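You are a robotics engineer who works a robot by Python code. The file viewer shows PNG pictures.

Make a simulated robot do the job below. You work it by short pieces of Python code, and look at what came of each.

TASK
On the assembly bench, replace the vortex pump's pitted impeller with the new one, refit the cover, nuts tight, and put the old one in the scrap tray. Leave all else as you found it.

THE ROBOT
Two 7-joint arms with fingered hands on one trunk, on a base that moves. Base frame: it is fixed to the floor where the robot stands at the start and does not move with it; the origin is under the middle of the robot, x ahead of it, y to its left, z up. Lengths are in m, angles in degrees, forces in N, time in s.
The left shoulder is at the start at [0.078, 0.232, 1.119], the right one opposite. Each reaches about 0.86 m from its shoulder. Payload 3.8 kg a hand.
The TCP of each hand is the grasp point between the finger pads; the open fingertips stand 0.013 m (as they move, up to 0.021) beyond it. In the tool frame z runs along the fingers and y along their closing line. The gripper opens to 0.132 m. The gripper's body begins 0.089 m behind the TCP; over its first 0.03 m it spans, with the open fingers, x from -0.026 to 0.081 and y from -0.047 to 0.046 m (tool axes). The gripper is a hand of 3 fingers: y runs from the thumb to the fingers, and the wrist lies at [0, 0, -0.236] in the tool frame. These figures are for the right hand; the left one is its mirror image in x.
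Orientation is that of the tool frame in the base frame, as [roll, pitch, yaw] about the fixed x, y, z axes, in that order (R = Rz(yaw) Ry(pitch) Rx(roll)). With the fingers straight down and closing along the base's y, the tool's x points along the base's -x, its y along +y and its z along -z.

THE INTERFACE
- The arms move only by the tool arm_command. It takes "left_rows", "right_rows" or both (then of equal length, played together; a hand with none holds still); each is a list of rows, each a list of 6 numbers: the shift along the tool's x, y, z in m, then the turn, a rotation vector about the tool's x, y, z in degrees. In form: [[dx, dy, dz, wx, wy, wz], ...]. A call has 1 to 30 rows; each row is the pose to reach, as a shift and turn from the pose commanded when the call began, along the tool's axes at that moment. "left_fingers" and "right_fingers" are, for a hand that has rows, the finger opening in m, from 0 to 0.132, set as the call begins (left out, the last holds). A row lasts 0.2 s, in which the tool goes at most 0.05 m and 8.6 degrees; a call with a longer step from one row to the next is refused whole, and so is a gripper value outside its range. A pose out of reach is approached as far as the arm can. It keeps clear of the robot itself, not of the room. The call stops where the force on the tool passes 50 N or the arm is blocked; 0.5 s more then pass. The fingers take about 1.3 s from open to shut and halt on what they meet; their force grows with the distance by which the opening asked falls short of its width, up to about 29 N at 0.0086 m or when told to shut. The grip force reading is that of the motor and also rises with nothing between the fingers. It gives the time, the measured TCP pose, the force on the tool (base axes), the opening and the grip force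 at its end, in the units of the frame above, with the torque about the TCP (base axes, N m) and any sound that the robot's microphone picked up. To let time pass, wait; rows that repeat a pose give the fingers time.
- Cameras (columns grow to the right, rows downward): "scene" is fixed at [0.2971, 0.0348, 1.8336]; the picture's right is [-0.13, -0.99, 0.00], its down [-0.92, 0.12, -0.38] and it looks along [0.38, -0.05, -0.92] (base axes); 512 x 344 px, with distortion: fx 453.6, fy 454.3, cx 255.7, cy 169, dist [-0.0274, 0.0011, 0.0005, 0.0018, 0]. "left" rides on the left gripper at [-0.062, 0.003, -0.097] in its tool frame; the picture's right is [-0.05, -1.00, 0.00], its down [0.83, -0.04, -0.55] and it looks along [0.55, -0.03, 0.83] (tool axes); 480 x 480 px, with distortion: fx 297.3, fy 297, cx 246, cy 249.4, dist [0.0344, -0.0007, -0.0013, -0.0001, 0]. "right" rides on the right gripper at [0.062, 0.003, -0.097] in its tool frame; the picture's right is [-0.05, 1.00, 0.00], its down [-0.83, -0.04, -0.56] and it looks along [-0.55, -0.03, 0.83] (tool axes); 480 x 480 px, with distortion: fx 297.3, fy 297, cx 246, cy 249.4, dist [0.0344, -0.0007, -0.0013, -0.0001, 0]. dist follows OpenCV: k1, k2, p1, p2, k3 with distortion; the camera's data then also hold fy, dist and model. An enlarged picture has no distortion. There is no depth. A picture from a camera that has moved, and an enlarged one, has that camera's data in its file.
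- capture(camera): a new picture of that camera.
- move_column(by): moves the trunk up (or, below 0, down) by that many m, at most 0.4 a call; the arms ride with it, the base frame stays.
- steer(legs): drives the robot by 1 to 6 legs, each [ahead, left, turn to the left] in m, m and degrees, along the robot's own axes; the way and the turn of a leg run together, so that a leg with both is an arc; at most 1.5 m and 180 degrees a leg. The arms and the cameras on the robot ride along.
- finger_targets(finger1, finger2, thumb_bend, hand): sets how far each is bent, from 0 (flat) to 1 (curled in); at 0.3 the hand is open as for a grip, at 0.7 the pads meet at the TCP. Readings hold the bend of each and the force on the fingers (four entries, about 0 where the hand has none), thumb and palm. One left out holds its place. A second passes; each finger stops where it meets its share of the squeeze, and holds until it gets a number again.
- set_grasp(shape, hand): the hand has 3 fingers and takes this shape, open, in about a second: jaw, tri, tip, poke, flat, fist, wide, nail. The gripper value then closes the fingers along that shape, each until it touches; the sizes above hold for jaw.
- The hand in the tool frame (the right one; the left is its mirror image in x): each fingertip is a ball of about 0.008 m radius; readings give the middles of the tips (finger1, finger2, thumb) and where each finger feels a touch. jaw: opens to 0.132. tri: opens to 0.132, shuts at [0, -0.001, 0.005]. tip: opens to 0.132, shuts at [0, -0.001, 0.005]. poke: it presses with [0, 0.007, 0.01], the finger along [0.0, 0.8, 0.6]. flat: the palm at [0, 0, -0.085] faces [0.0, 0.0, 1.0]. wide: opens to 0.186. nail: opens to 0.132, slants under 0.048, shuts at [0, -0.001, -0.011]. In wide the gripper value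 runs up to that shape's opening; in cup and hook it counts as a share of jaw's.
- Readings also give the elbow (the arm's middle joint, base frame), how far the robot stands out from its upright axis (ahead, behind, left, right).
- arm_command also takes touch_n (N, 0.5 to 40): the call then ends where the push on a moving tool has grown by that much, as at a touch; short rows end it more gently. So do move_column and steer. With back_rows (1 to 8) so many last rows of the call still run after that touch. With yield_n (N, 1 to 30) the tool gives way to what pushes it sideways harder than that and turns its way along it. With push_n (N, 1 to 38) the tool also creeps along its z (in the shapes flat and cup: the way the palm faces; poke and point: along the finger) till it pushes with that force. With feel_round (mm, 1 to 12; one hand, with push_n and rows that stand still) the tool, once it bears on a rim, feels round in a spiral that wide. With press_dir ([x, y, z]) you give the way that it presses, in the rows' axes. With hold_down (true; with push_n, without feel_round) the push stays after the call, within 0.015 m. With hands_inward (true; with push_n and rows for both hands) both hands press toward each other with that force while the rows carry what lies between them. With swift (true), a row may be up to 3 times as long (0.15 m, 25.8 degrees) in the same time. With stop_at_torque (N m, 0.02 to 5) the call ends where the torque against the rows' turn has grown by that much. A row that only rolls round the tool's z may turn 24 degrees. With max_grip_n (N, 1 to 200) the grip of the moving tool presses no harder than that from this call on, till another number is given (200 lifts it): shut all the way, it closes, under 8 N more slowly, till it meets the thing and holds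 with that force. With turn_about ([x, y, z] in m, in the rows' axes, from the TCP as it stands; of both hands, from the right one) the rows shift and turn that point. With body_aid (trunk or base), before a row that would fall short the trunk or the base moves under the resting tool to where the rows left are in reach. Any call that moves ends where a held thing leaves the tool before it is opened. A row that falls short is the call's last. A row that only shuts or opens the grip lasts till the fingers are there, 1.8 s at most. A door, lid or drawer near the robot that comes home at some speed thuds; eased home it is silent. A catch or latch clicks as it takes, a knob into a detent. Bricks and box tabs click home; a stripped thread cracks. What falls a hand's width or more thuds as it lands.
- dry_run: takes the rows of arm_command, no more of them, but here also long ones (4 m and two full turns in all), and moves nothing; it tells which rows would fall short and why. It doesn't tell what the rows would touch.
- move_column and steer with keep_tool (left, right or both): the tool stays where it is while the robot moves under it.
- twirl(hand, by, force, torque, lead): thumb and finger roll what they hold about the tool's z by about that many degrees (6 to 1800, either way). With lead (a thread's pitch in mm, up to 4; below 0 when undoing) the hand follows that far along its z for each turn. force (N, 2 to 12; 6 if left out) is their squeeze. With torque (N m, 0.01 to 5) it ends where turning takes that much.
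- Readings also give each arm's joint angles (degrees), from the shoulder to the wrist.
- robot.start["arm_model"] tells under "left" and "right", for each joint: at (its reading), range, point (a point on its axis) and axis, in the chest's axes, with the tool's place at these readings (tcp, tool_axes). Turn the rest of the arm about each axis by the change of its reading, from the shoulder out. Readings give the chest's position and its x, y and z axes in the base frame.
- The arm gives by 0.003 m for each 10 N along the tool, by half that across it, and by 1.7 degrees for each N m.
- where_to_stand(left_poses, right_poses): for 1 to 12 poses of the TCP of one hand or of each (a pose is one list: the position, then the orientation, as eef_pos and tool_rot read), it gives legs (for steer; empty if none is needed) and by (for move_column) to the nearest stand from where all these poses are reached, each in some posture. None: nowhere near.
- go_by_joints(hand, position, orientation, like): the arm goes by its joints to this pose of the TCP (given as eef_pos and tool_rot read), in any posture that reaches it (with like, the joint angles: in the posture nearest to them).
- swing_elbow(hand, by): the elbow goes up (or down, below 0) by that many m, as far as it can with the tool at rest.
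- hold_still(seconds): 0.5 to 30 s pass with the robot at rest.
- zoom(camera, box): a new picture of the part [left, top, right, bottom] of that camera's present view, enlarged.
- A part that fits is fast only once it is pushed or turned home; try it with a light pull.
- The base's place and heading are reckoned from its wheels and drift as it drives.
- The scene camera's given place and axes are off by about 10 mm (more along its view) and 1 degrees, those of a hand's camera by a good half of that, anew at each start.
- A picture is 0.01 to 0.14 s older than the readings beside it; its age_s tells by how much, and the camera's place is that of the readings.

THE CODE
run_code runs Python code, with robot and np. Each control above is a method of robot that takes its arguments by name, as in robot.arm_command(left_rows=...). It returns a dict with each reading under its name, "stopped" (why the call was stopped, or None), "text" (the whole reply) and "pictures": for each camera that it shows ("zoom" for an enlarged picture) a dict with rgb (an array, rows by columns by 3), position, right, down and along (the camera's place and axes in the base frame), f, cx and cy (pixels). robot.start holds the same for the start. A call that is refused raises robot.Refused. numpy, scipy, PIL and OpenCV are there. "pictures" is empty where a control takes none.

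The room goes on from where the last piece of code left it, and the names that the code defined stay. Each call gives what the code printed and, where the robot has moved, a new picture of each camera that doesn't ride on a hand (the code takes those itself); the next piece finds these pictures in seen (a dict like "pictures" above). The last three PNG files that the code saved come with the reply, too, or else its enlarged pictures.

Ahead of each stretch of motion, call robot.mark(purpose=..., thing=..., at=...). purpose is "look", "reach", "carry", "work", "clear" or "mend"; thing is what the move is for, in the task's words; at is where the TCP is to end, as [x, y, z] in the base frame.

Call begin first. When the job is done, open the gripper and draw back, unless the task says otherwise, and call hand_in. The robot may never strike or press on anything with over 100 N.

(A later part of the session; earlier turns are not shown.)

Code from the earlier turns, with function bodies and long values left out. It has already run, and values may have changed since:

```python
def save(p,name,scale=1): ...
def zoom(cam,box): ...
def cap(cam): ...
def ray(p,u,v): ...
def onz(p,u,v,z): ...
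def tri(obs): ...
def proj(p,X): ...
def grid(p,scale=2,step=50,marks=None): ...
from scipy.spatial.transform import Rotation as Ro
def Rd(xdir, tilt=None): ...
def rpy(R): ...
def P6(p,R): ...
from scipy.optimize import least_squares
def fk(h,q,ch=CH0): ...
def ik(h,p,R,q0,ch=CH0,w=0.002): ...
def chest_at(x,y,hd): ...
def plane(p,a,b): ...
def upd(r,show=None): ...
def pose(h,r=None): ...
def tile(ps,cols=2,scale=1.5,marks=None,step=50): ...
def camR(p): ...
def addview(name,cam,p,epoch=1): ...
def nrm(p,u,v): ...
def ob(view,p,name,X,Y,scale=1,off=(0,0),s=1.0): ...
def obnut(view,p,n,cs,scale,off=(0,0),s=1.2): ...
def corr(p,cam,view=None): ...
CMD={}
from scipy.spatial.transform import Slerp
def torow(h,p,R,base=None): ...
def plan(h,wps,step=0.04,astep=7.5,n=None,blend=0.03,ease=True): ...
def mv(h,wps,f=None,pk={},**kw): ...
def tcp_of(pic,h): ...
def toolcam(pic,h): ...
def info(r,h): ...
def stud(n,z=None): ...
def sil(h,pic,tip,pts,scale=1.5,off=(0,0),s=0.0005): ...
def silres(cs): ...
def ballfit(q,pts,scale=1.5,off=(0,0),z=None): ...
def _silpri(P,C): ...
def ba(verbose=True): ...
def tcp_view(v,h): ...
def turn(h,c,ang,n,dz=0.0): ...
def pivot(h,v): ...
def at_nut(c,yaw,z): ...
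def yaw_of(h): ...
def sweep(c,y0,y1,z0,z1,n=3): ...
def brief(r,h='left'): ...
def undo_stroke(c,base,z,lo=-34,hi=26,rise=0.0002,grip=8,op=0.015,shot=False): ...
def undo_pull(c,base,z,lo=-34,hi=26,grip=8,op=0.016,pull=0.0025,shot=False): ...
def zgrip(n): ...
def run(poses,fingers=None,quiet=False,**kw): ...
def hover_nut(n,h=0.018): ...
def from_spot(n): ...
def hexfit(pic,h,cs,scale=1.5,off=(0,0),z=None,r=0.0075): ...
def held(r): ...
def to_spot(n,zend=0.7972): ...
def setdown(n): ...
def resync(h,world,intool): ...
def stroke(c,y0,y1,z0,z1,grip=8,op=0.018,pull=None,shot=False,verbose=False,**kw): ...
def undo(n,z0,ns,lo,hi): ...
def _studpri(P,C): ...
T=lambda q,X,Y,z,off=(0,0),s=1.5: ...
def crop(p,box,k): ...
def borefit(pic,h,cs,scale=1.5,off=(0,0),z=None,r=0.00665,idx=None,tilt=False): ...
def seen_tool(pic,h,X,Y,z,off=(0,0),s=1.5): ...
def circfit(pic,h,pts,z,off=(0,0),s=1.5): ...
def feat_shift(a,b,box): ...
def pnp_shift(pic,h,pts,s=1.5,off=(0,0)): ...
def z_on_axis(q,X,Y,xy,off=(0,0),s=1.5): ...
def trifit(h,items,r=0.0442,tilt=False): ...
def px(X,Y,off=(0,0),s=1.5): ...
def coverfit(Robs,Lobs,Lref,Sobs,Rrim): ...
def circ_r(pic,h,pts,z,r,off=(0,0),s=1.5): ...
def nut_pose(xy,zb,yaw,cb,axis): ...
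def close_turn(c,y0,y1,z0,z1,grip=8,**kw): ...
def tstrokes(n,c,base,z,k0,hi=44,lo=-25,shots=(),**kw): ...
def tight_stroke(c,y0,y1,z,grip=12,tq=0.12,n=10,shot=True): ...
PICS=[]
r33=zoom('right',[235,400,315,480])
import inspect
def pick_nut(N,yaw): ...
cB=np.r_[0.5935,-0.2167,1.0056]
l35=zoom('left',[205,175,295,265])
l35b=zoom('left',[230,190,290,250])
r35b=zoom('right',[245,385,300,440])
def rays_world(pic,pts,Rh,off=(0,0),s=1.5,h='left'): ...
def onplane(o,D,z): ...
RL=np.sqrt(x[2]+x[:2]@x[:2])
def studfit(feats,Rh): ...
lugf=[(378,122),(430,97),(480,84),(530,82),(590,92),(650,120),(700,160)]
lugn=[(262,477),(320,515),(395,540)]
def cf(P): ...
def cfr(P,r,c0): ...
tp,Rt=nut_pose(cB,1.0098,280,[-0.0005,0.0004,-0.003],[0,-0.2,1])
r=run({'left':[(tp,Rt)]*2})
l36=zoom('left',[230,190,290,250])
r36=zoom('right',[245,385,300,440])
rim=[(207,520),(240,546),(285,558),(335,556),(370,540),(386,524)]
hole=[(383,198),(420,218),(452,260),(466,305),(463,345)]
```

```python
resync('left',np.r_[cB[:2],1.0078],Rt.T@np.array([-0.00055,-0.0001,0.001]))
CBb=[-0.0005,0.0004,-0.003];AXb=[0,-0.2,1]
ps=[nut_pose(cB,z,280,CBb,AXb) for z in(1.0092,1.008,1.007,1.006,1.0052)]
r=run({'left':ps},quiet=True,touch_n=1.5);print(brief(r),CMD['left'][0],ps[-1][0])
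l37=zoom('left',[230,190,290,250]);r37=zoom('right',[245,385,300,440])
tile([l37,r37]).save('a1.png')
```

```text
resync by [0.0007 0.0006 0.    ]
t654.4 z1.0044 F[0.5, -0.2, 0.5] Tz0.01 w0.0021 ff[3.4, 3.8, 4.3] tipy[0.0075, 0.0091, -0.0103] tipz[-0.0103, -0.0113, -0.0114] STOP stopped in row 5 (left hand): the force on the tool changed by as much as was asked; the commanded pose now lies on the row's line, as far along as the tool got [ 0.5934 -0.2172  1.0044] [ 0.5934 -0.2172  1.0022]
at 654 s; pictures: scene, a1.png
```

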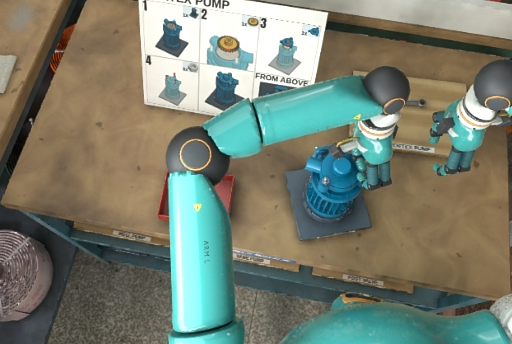

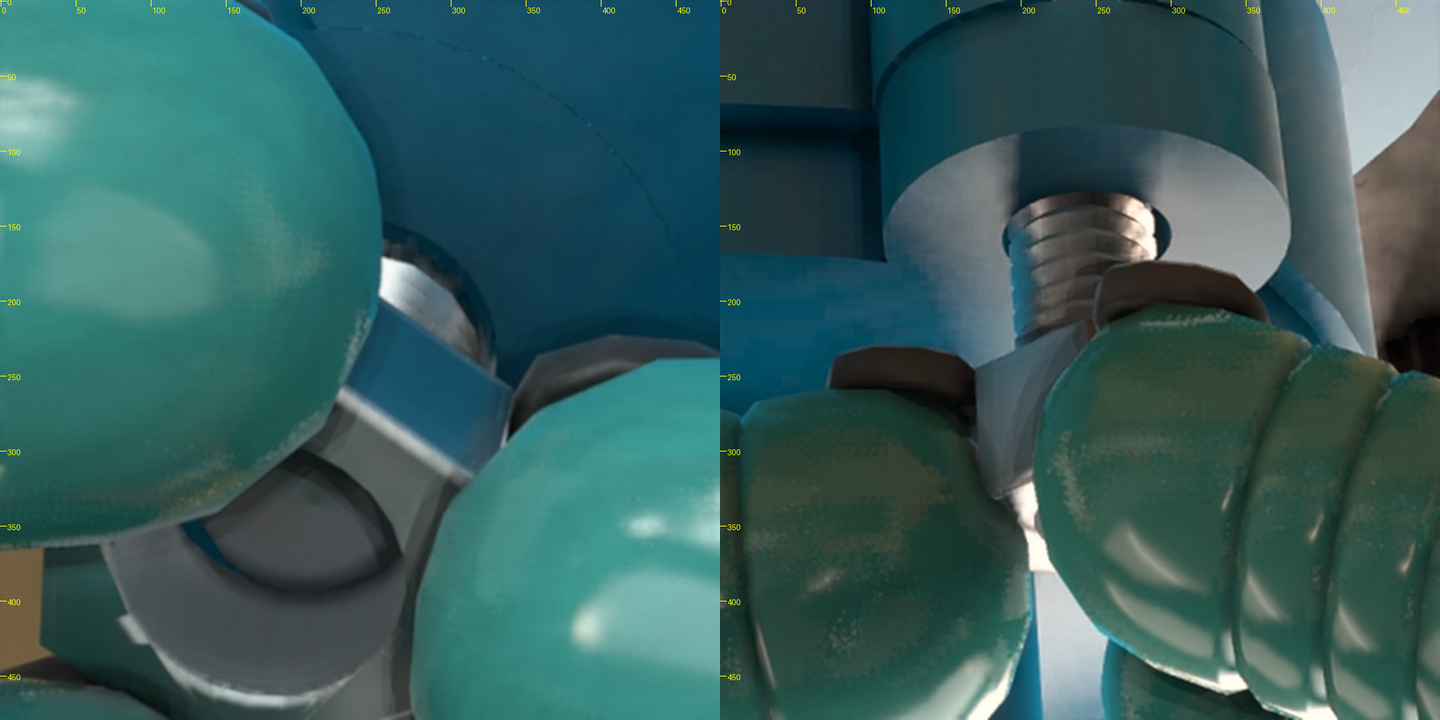

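```python
robot.mark(purpose='work',thing='cover nut',at=[float(cB[0]),float(cB[1]),1.002])
r=run({'left':[CMD['left']]*6},quiet=True,push_n=2,press_dir=[float(x) for x in CMD['left'][1].T@[0,0,-1]]);print(brief(r),CMD['left'][0]);print([l for l in r['text'].split('\n') if 'push' in l or 'heard' in l])
l38=zoom('left',[230,190,290,250]);r38=zoom('right',[245,385,300,440])
tile([l38,r38]).save('a1.png')
```

```text
t655.8 z1.0038 F[2.9, 0.1, 3.6] Tz0.03 w0.0022 ff[2.6, 3.4, 6.5] tipy[0.0065, 0.0082, -0.0103] tipz[-0.0109, -0.0112, -0.0114] [ 0.5934 -0.2172  1.0038]
[]
at 656 s; pictures: scene, a1.png
```

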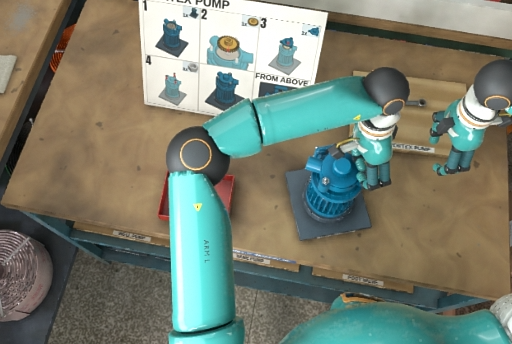

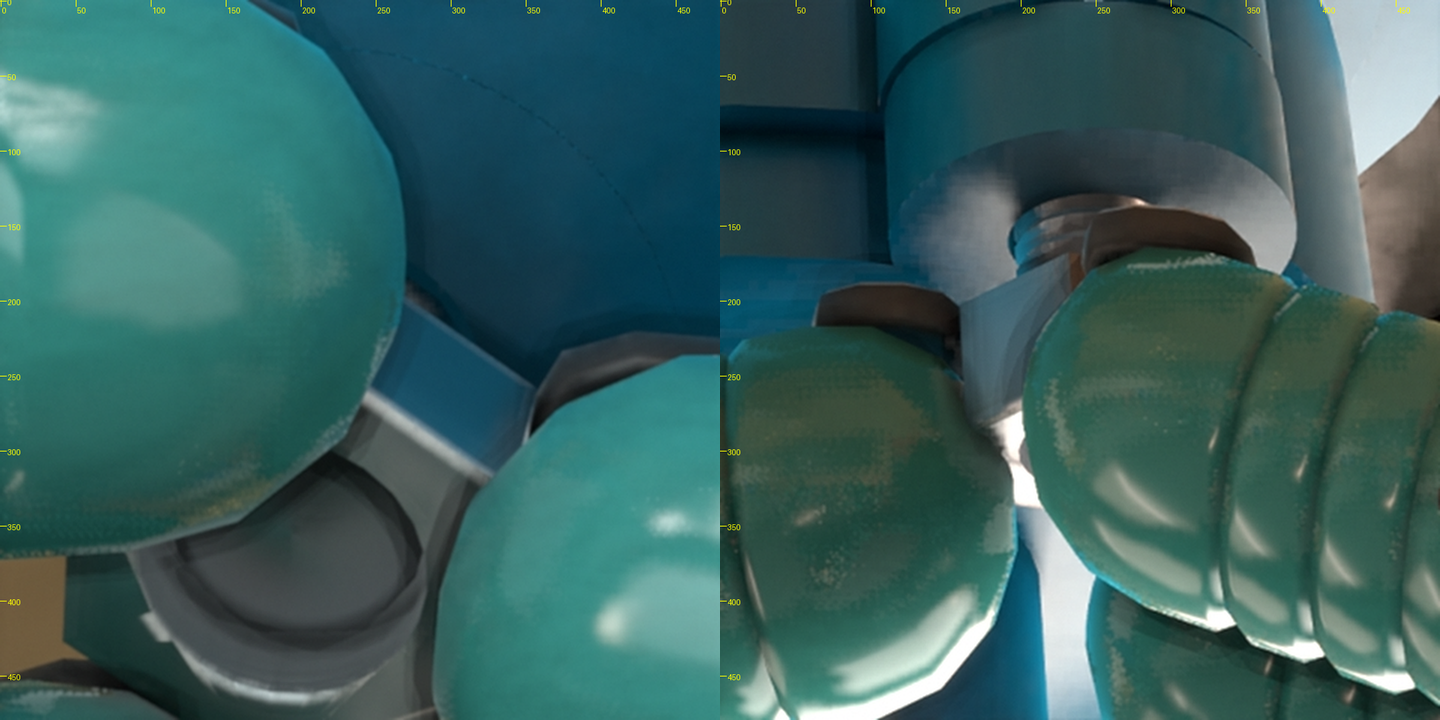

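```python
resync('left',np.r_[cB[:2],1.0043],[-0.0005,-0.0008,-0.003])
p,R=CMD['left'];tp,Ru=at_nut(cB,280,0.9980)
sl=Slerp([0,1],Ro.from_matrix([R,Ru]))
ps=[(p,R)]*2+[(p+(tp-p)*k/3,sl([k/3])[0].as_matrix()) for k in(1,2,3)]
r=run({'left':ps},{'left':0.018},quiet=True);print(brief(r),CMD['left'][0])
l39=zoom('left',[205,195,285,275]);r39=zoom('right',[245,385,300,440])
tile([l39,r39]).save('a1.png')
```

```text
resync by [-0.0012 -0.0002 -0.0023]
t658.5 z0.9986 F[0.0, -0.1, 0.1] Tz-0.03 w0.0165 ff[0.0, 0.0, 0.1] tipy[0.0169, 0.0168, -0.0176] tipz[-0.0112, -0.011, -0.0112] [ 0.5947 -0.2165  0.998 ]
at 658 s; pictures: scene, a1.png
```

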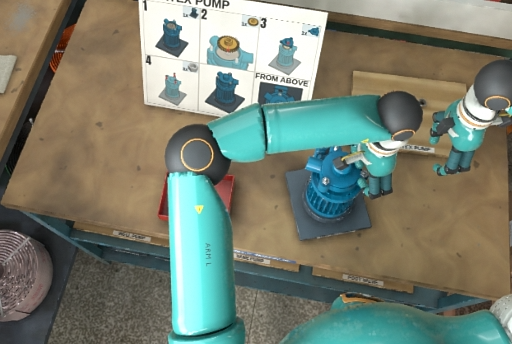

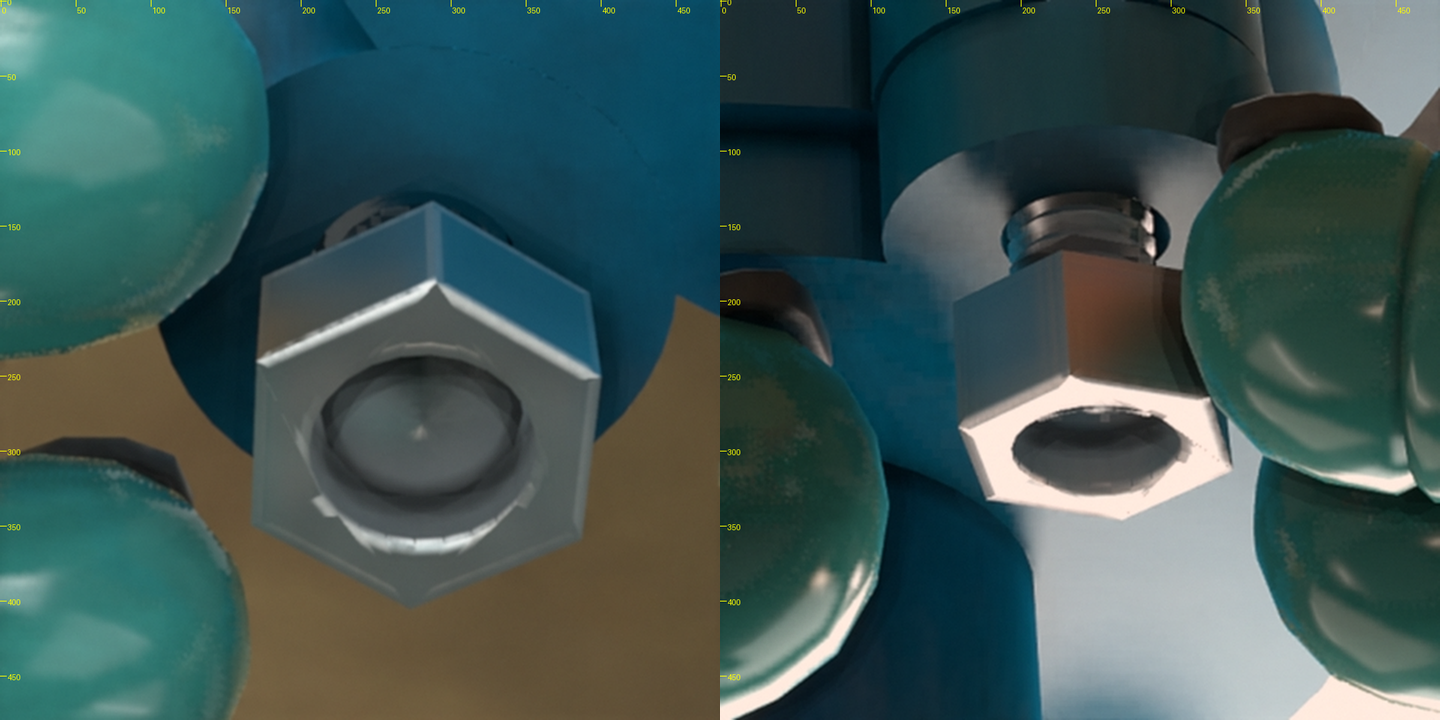

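```python
cs=[(436,280),(257,361),(251,527),(411,608),(581,540),(601,377)]
ct,ang,err=hexfit(l39,'left',cs);print(ct,ang,err,'gauge',432-np.mean([y for x,y in cs]))
resync('left',[cB[0],cB[1],1.0109],ct)
print(CMD['left'][0])
zB=0.9977;PICS.clear()
robot.mark(purpose='work',thing='cover nut',at=[float(cB[0]),float(cB[1]),zB])
r=close_turn(cB,283,217,zB,zB-0.0002);print(brief(r))
if not r['stopped']:
    k,r=tstrokes('B',cB,242,zB,6,shots=(0,5))
PICS.append(zoom('right',[245,385,300,440]))
tile(PICS).save('a1.png')
```

```text
[ 0.0009  0.0016 -0.012 ] -179.97603359575115 1.4882195462286631 gauge -16.833333333333314
resync by [0.0003 0.0009 0.0009]
[ 0.595  -0.2156  0.9989]
t659.9 z0.9959 F[-0.7, -1.3, 0.1] Tz0.02 w0.0046 ff[4.2, 3.1, 5.7] tipy[0.009, 0.0066, -0.0134] tipz[-0.0105, -0.0114, -0.0137]
3 t676.2 z0.9965 F[1.7, -0.6, -1.1] Tz0.02 w0.0009 ff[4.0, 4.6, 7.6] tipy[0.0059, 0.0058, -0.0116] tipz[-0.0106, -0.0106, -0.0116] 0.1
5 t684.2 z0.9961 F[1.1, -0.9, -0.4] Tz0.01 w0.0028 ff[2.9, 2.8, 6.5] tipy[0.0066, 0.0058, -0.0126] tipz[-0.0112, -0.0124, -0.0123] 0.1
at 684 s; pictures: scene, a1.png
```

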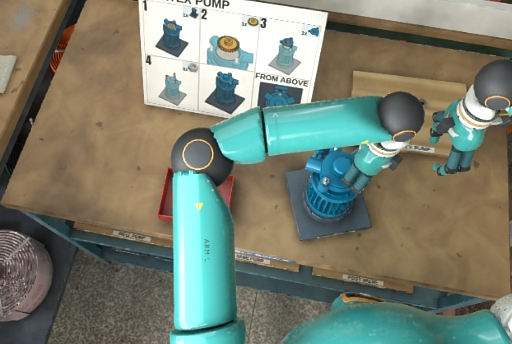

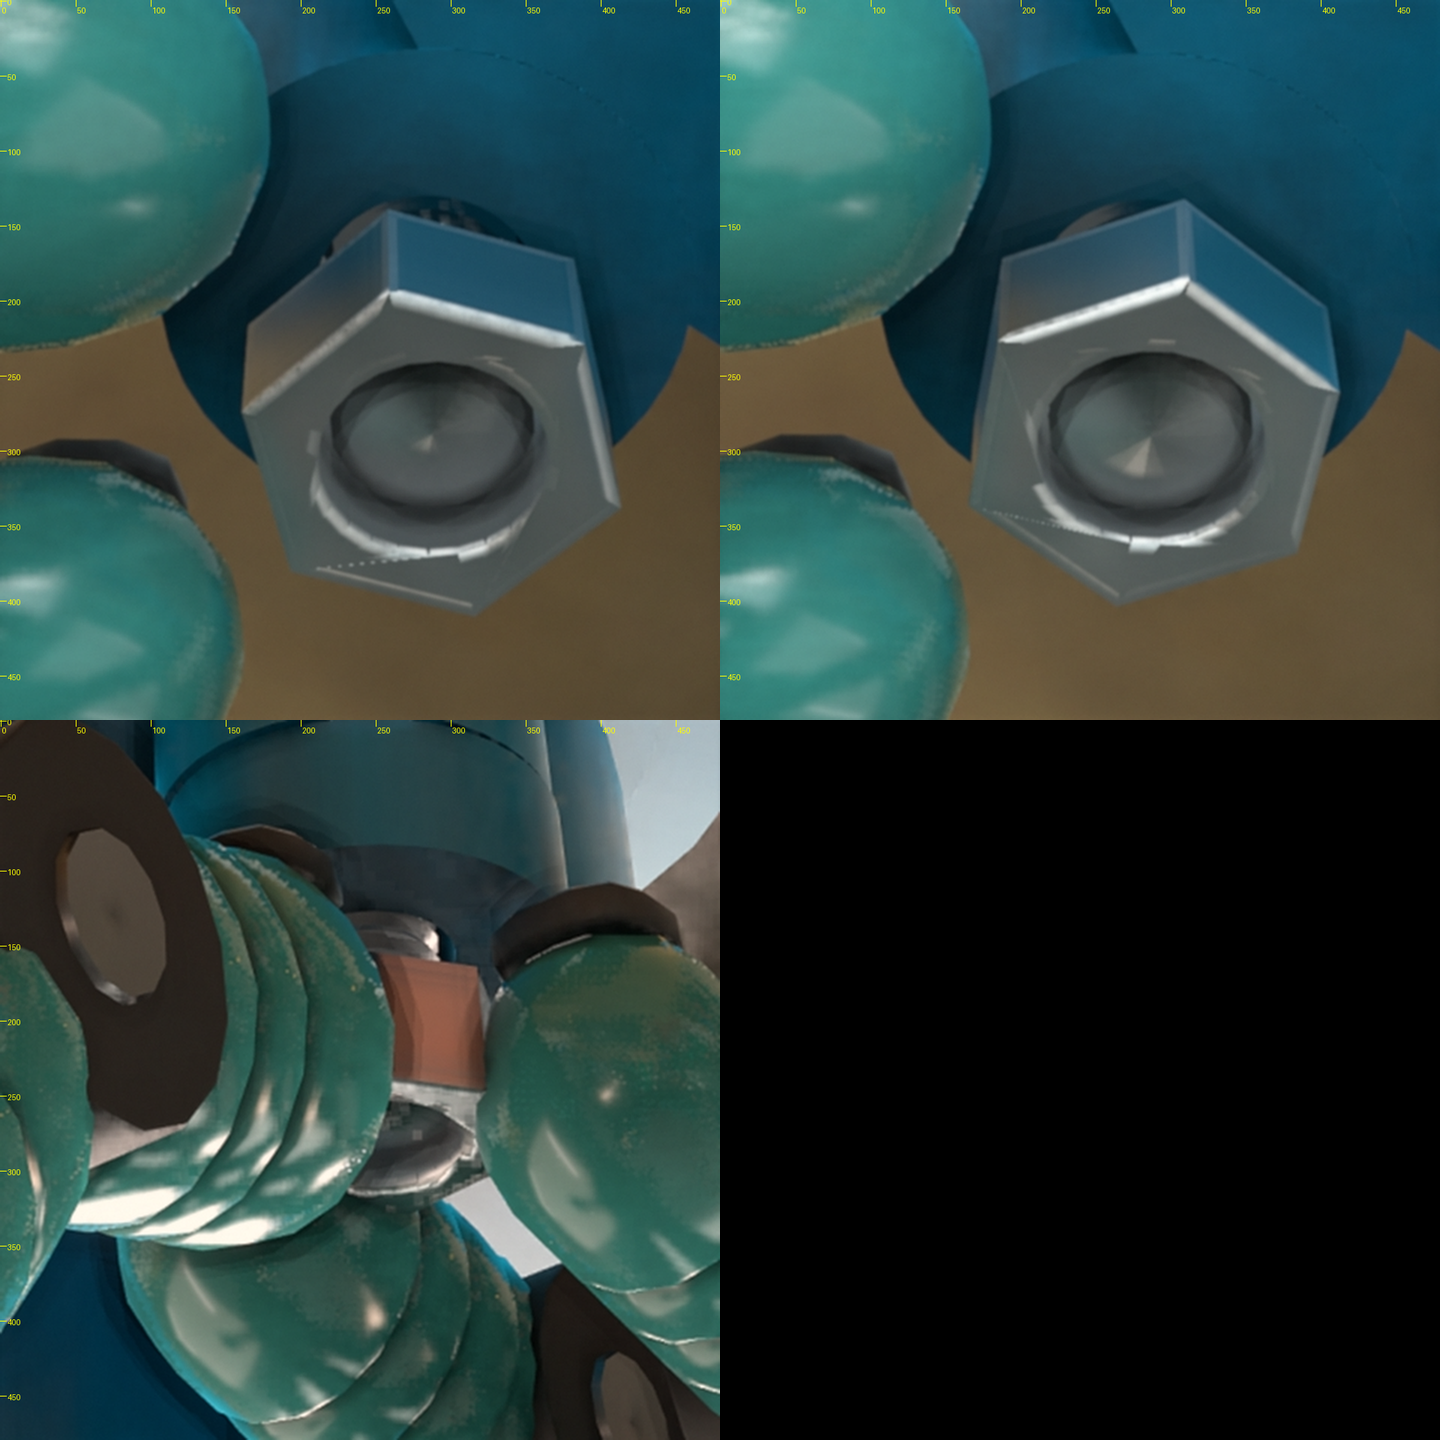

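```python
PICS.clear()
k,r=tstrokes('B',cB,242,zB,15,shots=(7,14));print(k)
PICS.append(zoom('right',[245,385,300,440]))
tile(PICS).save('a1.png')
```

```text
3 t700.4 z0.9976 F[2.0, -2.4, -0.3] Tz0.03 w0.0023 ff[3.3, 3.0, 7.2] tipy[0.0069, 0.0079, -0.011] tipz[-0.0114, -0.0115, -0.0127] 0.1
7 t717.3 z0.9955 F[2.4, -0.8, 0.1] Tz0.0 w0.0023 ff[1.7, 1.4, 3.4] tipy[0.0071, 0.005, -0.0122] tipz[-0.0106, -0.0121, -0.0122] 0.1
11 t733.3 z0.9978 F[2.7, -0.1, 0.6] Tz0.02 w0.0023 ff[6.0, 4.5, 7.1] tipy[0.0061, 0.0078, -0.0121] tipz[-0.0115, -0.0107, -0.0122] 0.1
14 t746.1 z0.9973 F[-0.2, 1.4, 2.7] Tz0.02 w0.0015 ff[5.8, 6.3, 6.7] tipy[0.0052, 0.008, -0.0127] tipz[-0.0114, -0.0103, -0.0122] 0.0
15
at 746 s; pictures: scene, a1.png
```

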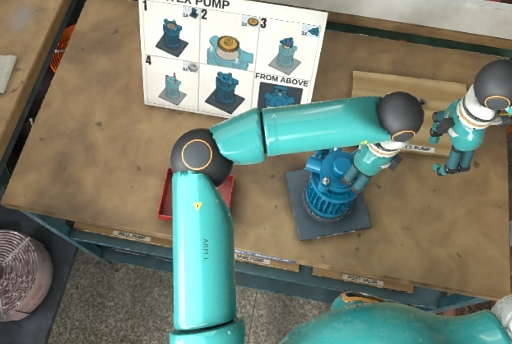

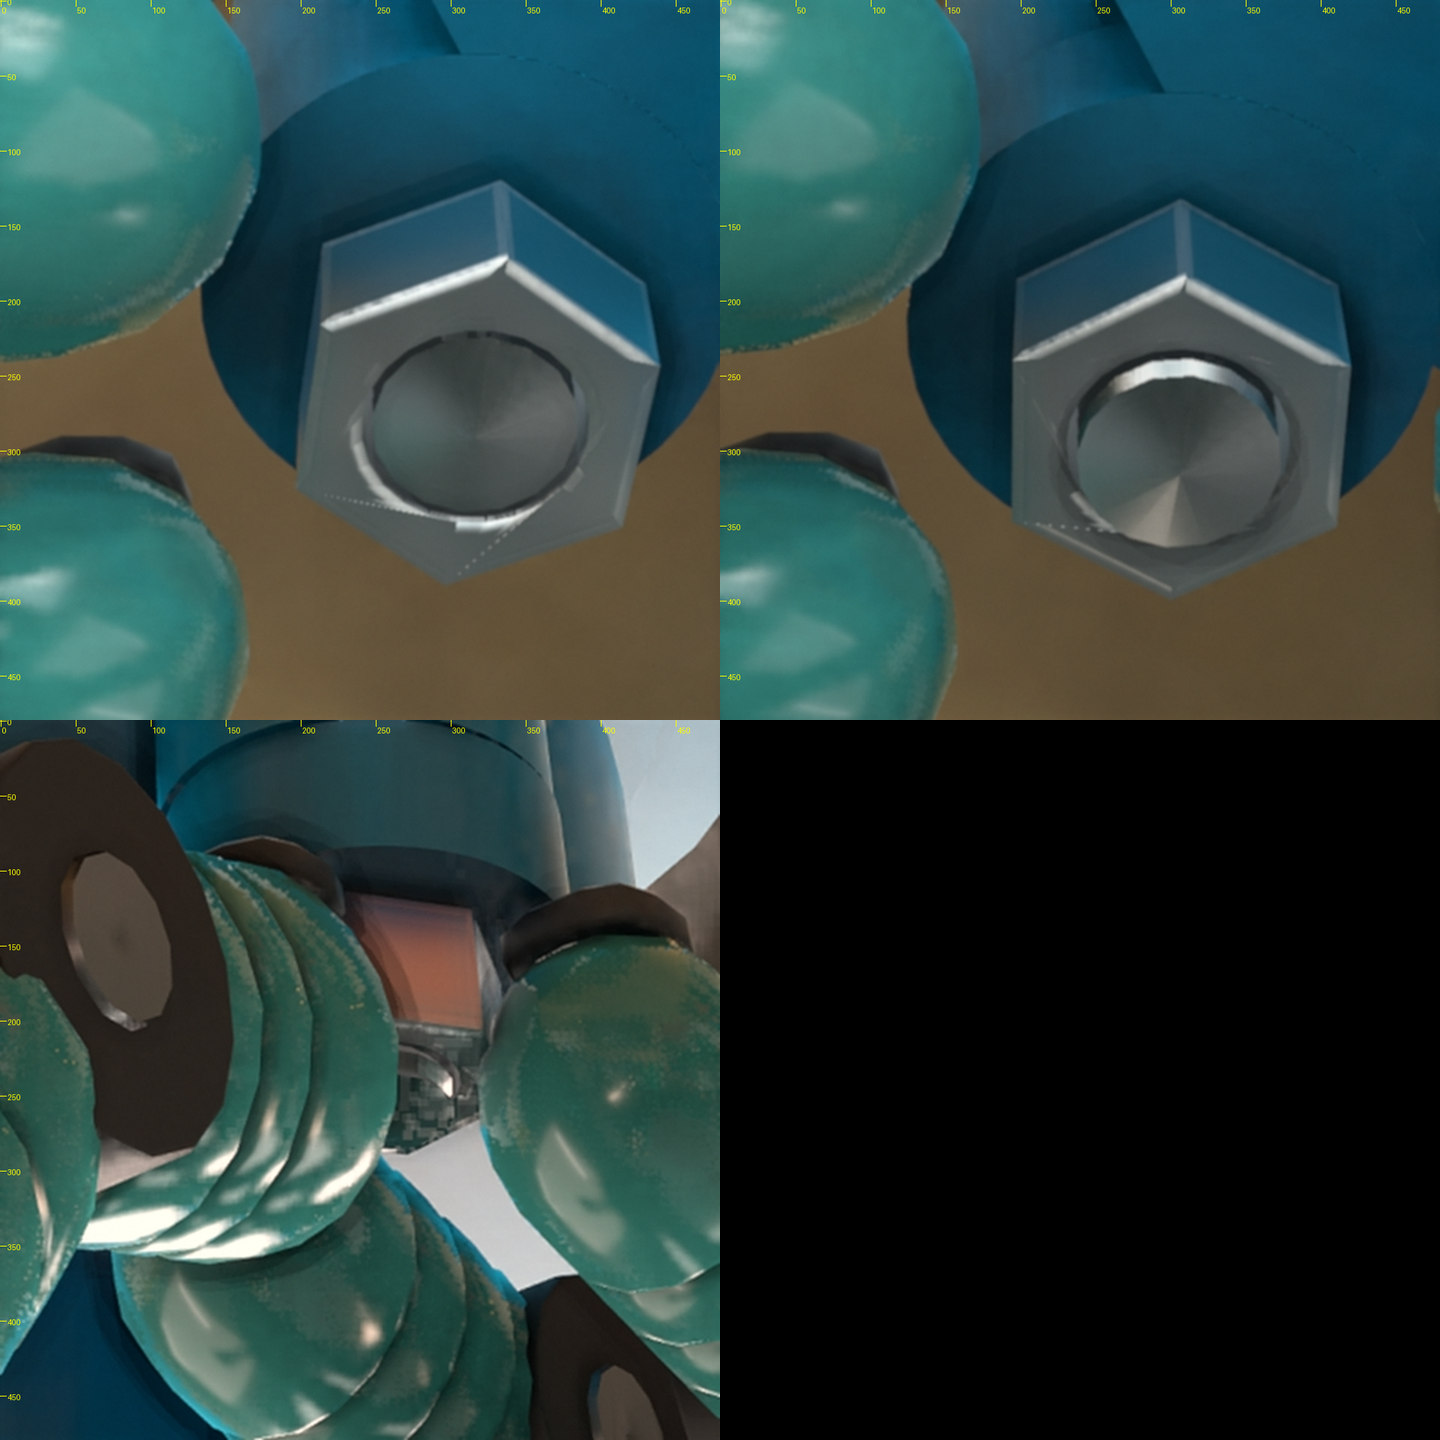

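```python
ct,ang,err=hexfit(PICS[1],'left',[(1186,273),(1013,360),(1012,519),(1171,599),(1337,527),(1351,366)],off=(720,0));print(ct,ang,err)
PICS.clear()
k,r=tstrokes('B',cB,242,zB,2)
for i in range(2):
    r=tight_stroke(cB,282,219,zB,grip=12,tq=0.06,n=8)
    if r['stopped'] or abs(r['left_ft_torque'][2])>0.055: break
tile(PICS).save('a1.png')
```

```text
[ 0.0015  0.0002 -0.0103] 178.28225647331848 2.077923389610561
1 t753.7 z0.9992 F[2.2, -0.1, 2.7] Tz-0.05 w0.003 ff[2.0, 2.8, 5.1] tipy[0.0059, 0.0069, -0.014] tipz[-0.0125, -0.0105, -0.0124] 0.0
yaw -140.7 t758.3 z0.9981 F[2.3, -0.8, 1.8] Tz0.0 w0.0023 ff[8.4, 10.0, 11.1] tipy[0.0032, 0.0081, -0.0123] tipz[-0.0117, -0.0097, -0.0127] []
yaw -140.8 t763.7 z0.9980 F[2.7, -2.2, 2.1] Tz-0.02 w0.001 ff[5.9, 8.3, 11.2] tipy[0.0028, 0.0083, -0.0121] tipz[-0.0131, -0.0097, -0.0123] []
at 764 s; pictures: scene, a1.png
```

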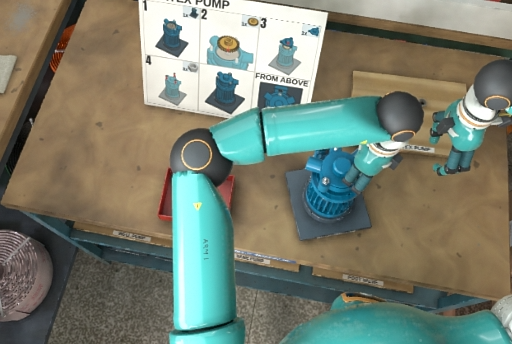

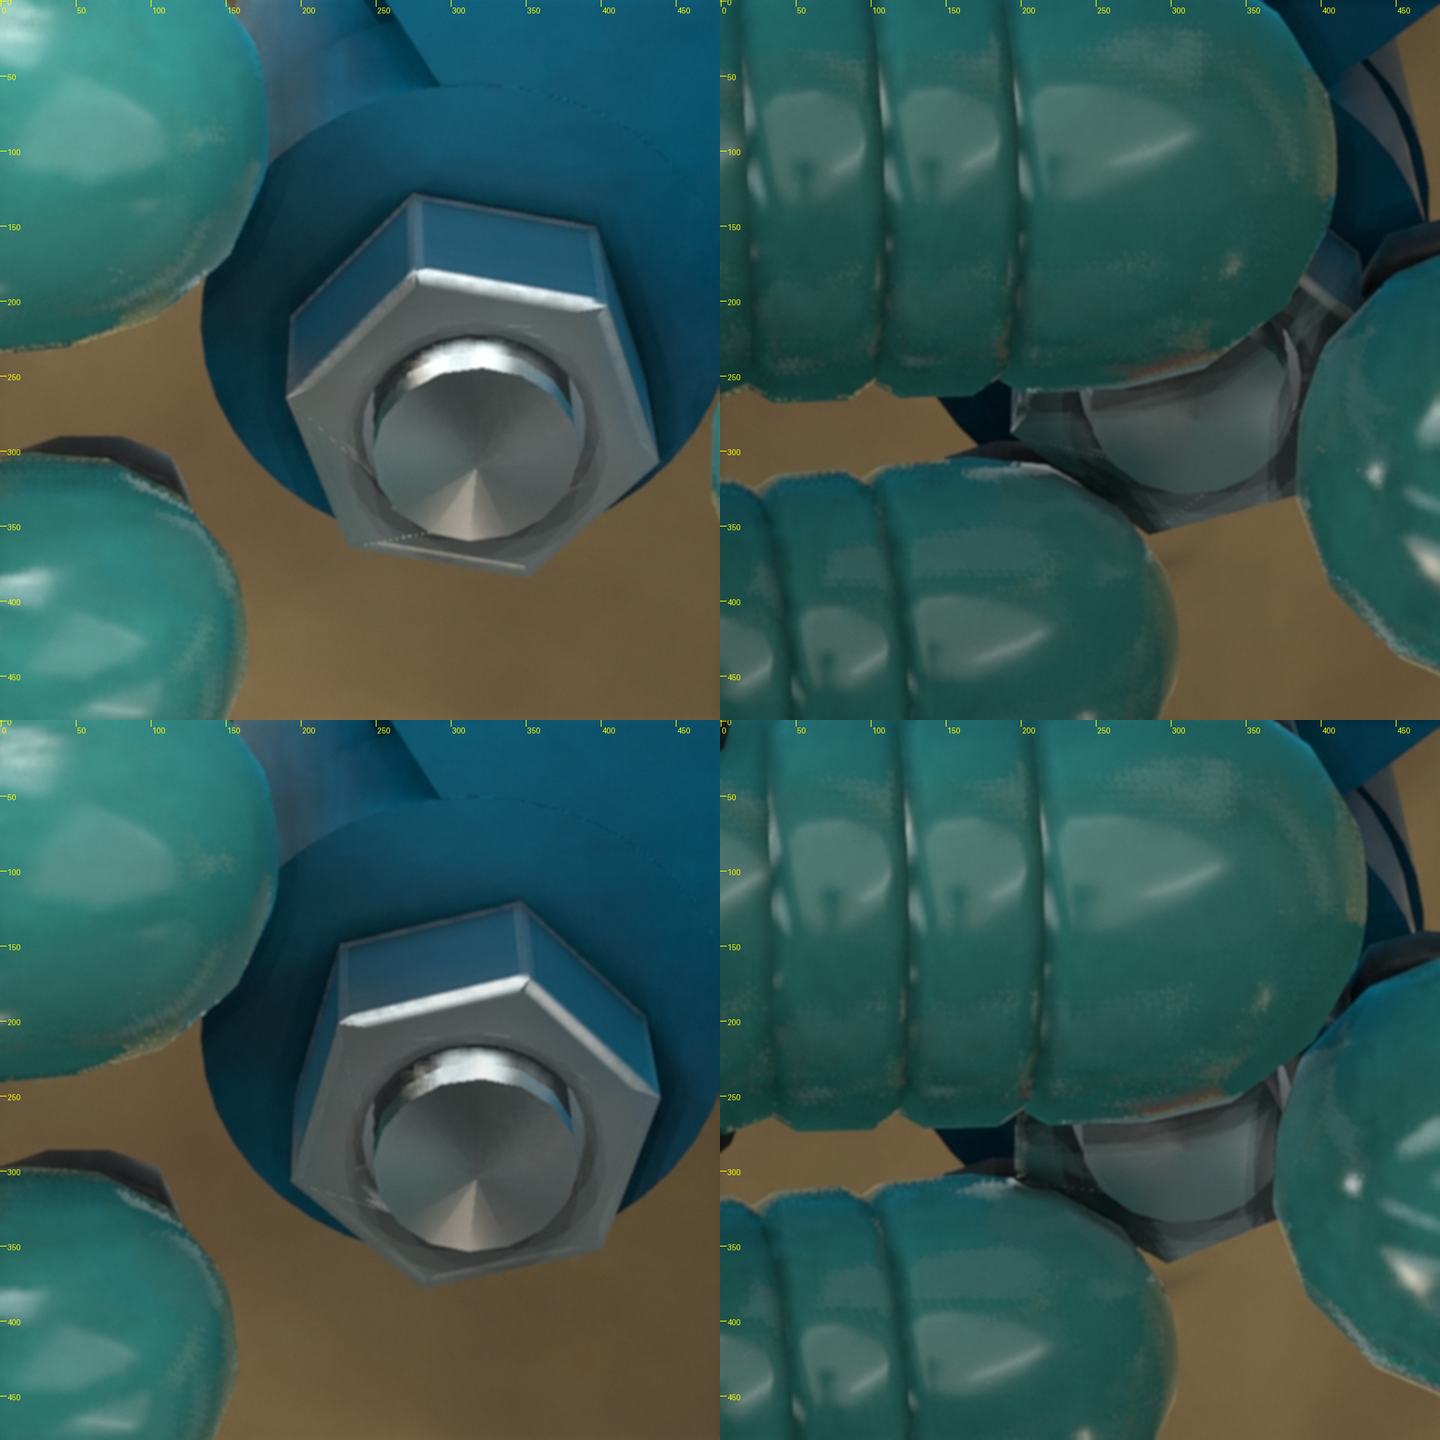

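```python
ct,ang,err=hexfit(PICS[2],'left',[(528,975),(340,1022),(291,1182),(424,1286),(601,1250),(661,1097)],off=(0,720));print(ct,ang,err)
ct1,ang1,err1=hexfit(PICS[0],'left',[(417,268),(286,397),(351,548),(528,576),(659,462),(607,304)]);print(ct1,ang1,err1)
ctf,_,_=hexfit(PICS[2],'left',[(528,975),(340,1022),(291,1182),(424,1286),(601,1250),(661,1097)],off=(0,720),z=-0.0085);print(ctf)
p_,R_=at_nut(cB,282,zB);seenw=p_+R_@ctf;d=np.r_[cB[:2]-seenw[:2],0];print(d)
CMD['left']=(CMD['left'][0]+0.8*d,CMD['left'][1])
PICS.clear()
r=tight_stroke(cB,280,219,zB,grip=12,tq=0.06,n=8)
tile(PICS).save('a1.png')
```

```text
[ 0.0013 -0.0005 -0.0088] -168.11365627946032 1.5650569321125545
[ 0.0012 -0.0004 -0.0096] 158.47362702252553 1.5432719094524714
[ 0.0014 -0.0005 -0.0085]
[-0.0019  0.0011  0.    ]
yaw -140.8 t769.0 z0.9976 F[-1.6, 0.1, 2.8] Tz0.06 w0.0019 ff[6.2, 10.6, 11.4] tipy[0.0088, 0.0039, -0.0122] tipz[-0.01, -0.0108, -0.0115] []
at 769 s; pictures: scene, a1.png
```

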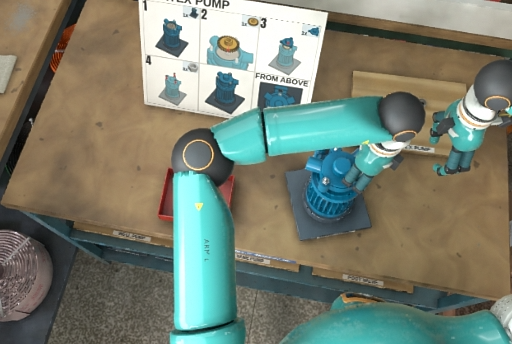

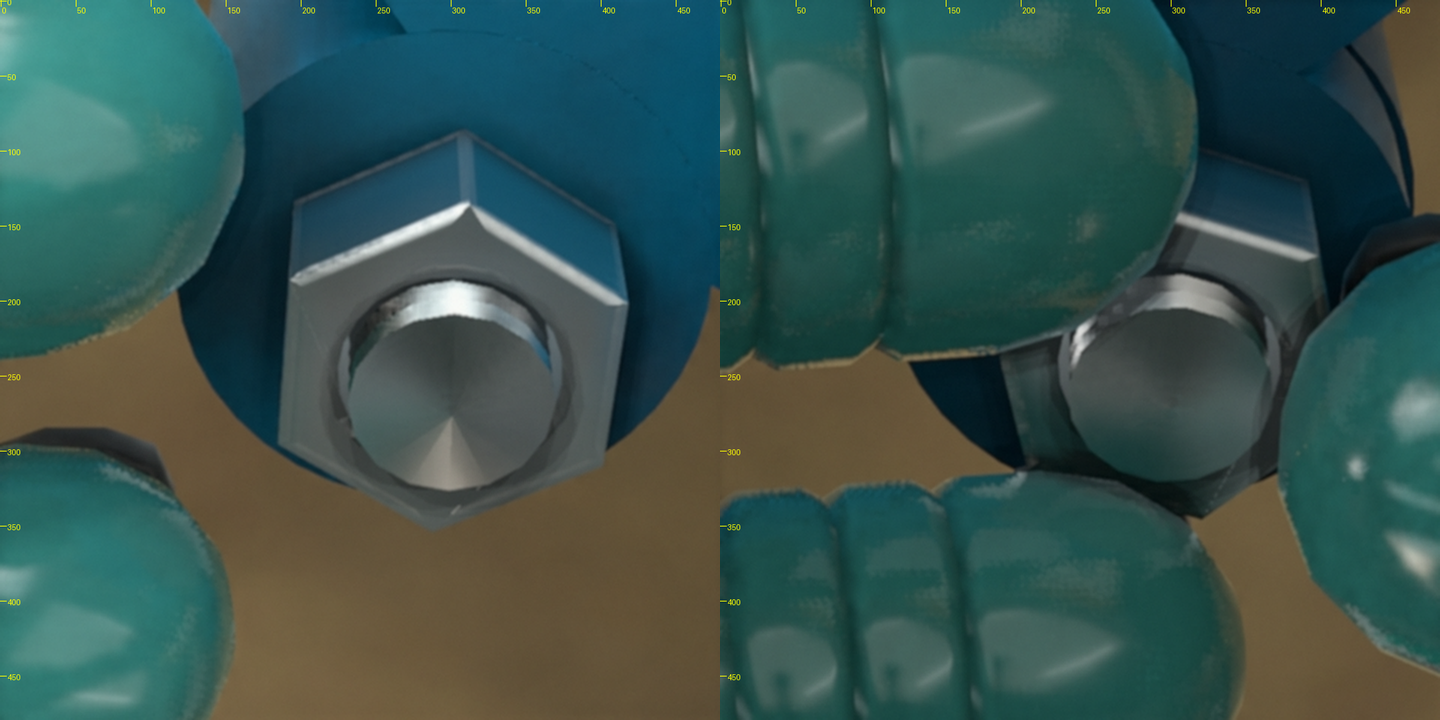

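```python
PICS.clear()
r=run({'left':[CMD['left']]*2+sweep(cB,219,235,zB,zB,2)},{'left':0.018},quiet=True);print(brief(r))
PICS.append(zoom('left',[205,195,285,275]))
if not r['stopped']:
    r=run({'left':[CMD['left']]*2+sweep(cB,235,217,zB,zB,6)},{'left':0.0},quiet=True,max_grip_n=19,stop_at_torque=0.25)
    if r['stopped']: CMD['left']=at_nut(cB,r['left_tool_rot'][2],zB)
    print(r['left_tool_rot'],brief(r))
    PICS.append(zoom('left',[205,195,285,275]))
tile(PICS).save('a1.png')
```

```text
t771.0 z0.9971 F[0.0, -0.3, -1.0] Tz0.0 w0.0181 ff[0.0, 0.0, 0.0] tipy[0.0164, 0.0173, -0.0179] tipz[-0.01, -0.0106, -0.0122]
[-179.9, 0.1, -142.5] t773.8 z0.9973 F[-0.4, -0.7, -0.2] Tz0.13 w0.0011 ff[11.2, 14.4, 16.6] tipy[0.0079, 0.0079, -0.011] tipz[-0.0093, -0.0108, -0.0117]
at 774 s; pictures: scene, a1.png
```

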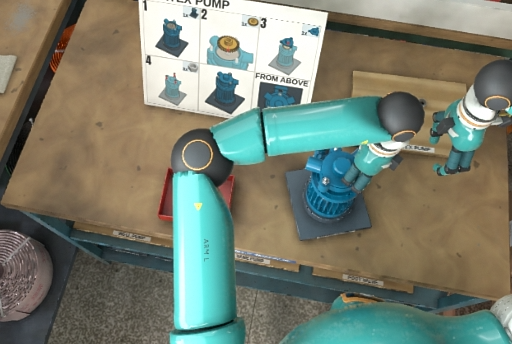

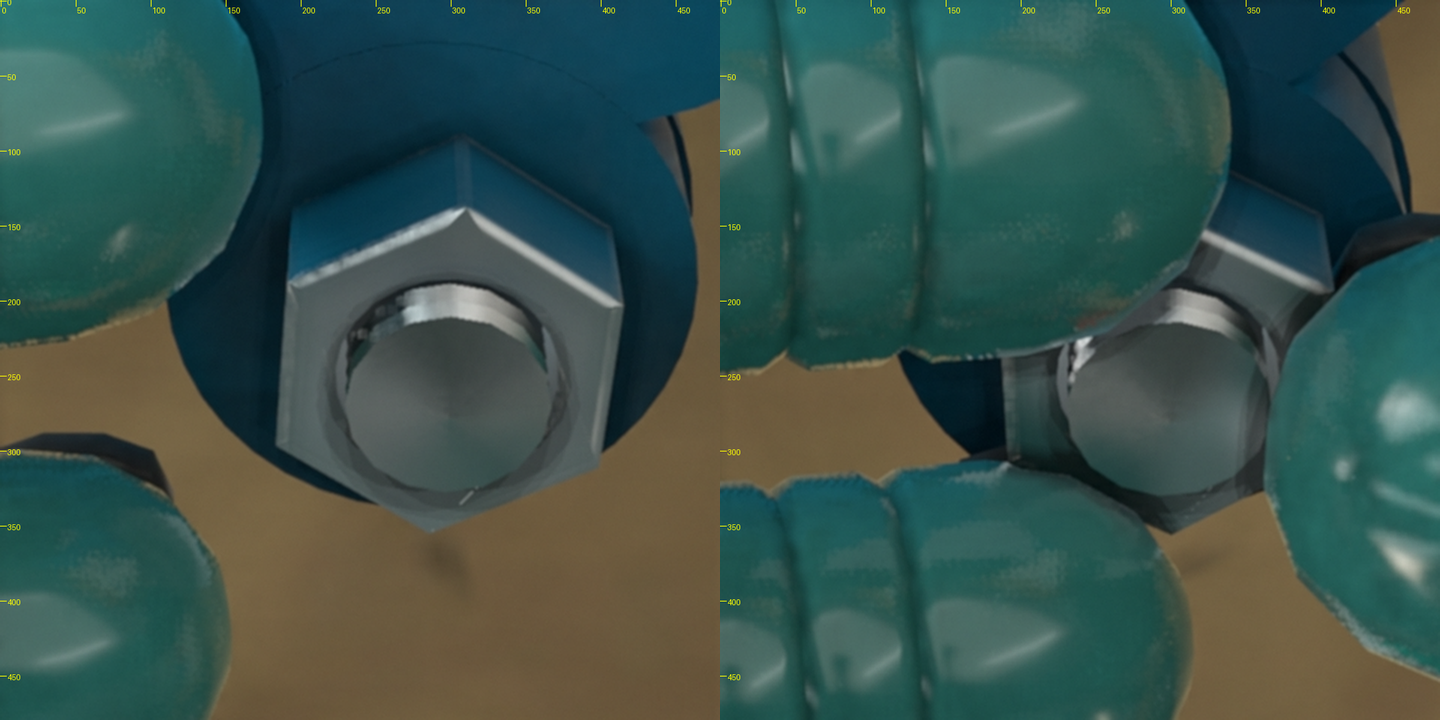

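```python
PICS.clear()
r=run({'left':[CMD['left']]+sweep(cB,217,282,zB,zB,3)},{'left':0.018},quiet=True,swift=True);print(brief(r))
PICS.append(zoom('left',[205,195,285,275]))
if not r['stopped']:
    y=282
    for i in range(3):
        r=run({'left':([CMD['left']]*2 if i==0 else [])+sweep(cB,y,y-8,zB,zB,2)+[at_nut(cB,y-8,zB)]*2},{'left':0.0} if i==0 else None,quiet=True,max_grip_n=22);y-=8
        print(r['left_tool_rot'],brief(r),r.get('left_mean force'))
        PICS.append(zoom('left',[205,195,285,275]))
        if r['stopped'] or abs(r['left_ft_torque'][2])>0.3: break
tile(PICS).save('a1.png')
```

```text
t775.9 z0.9987 F[0.1, -0.3, 0.0] Tz0.0 w0.017 ff[0.0, 0.0, 0.0] tipy[0.0168, 0.0172, -0.0177] tipz[-0.0098, -0.0098, -0.0119]
[-179.9, 0.1, -85.5] t778.1 z0.9983 F[0.5, -0.2, 0.7] Tz0.12 w0.0008 ff[14.2, 15.9, 20.4] tipy[0.0081, 0.0073, -0.0105] tipz[-0.009, -0.0114, -0.0123] [0.03, 0.26, 0.54]
[-179.9, 0.3, -93.3] t779.0 z0.9984 F[0.3, -0.6, -0.1] Tz0.16 w0.0007 ff[14.9, 17.0, 21.1] tipy[0.0089, 0.0073, -0.0105] tipz[-0.0102, -0.0114, -0.0123] [0.07, -0.24, 0.57]
[-179.9, 0.3, -101.4] t779.9 z0.9986 F[-0.8, -0.5, 2.8] Tz0.15 w0.0007 ff[15.1, 15.9, 23.0] tipy[0.0091, 0.0057, -0.0105] tipz[-0.0088, -0.0116, -0.0123] [0.47, -0.12, 3.06]
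at 780 s; pictures: scene, a1.png
```

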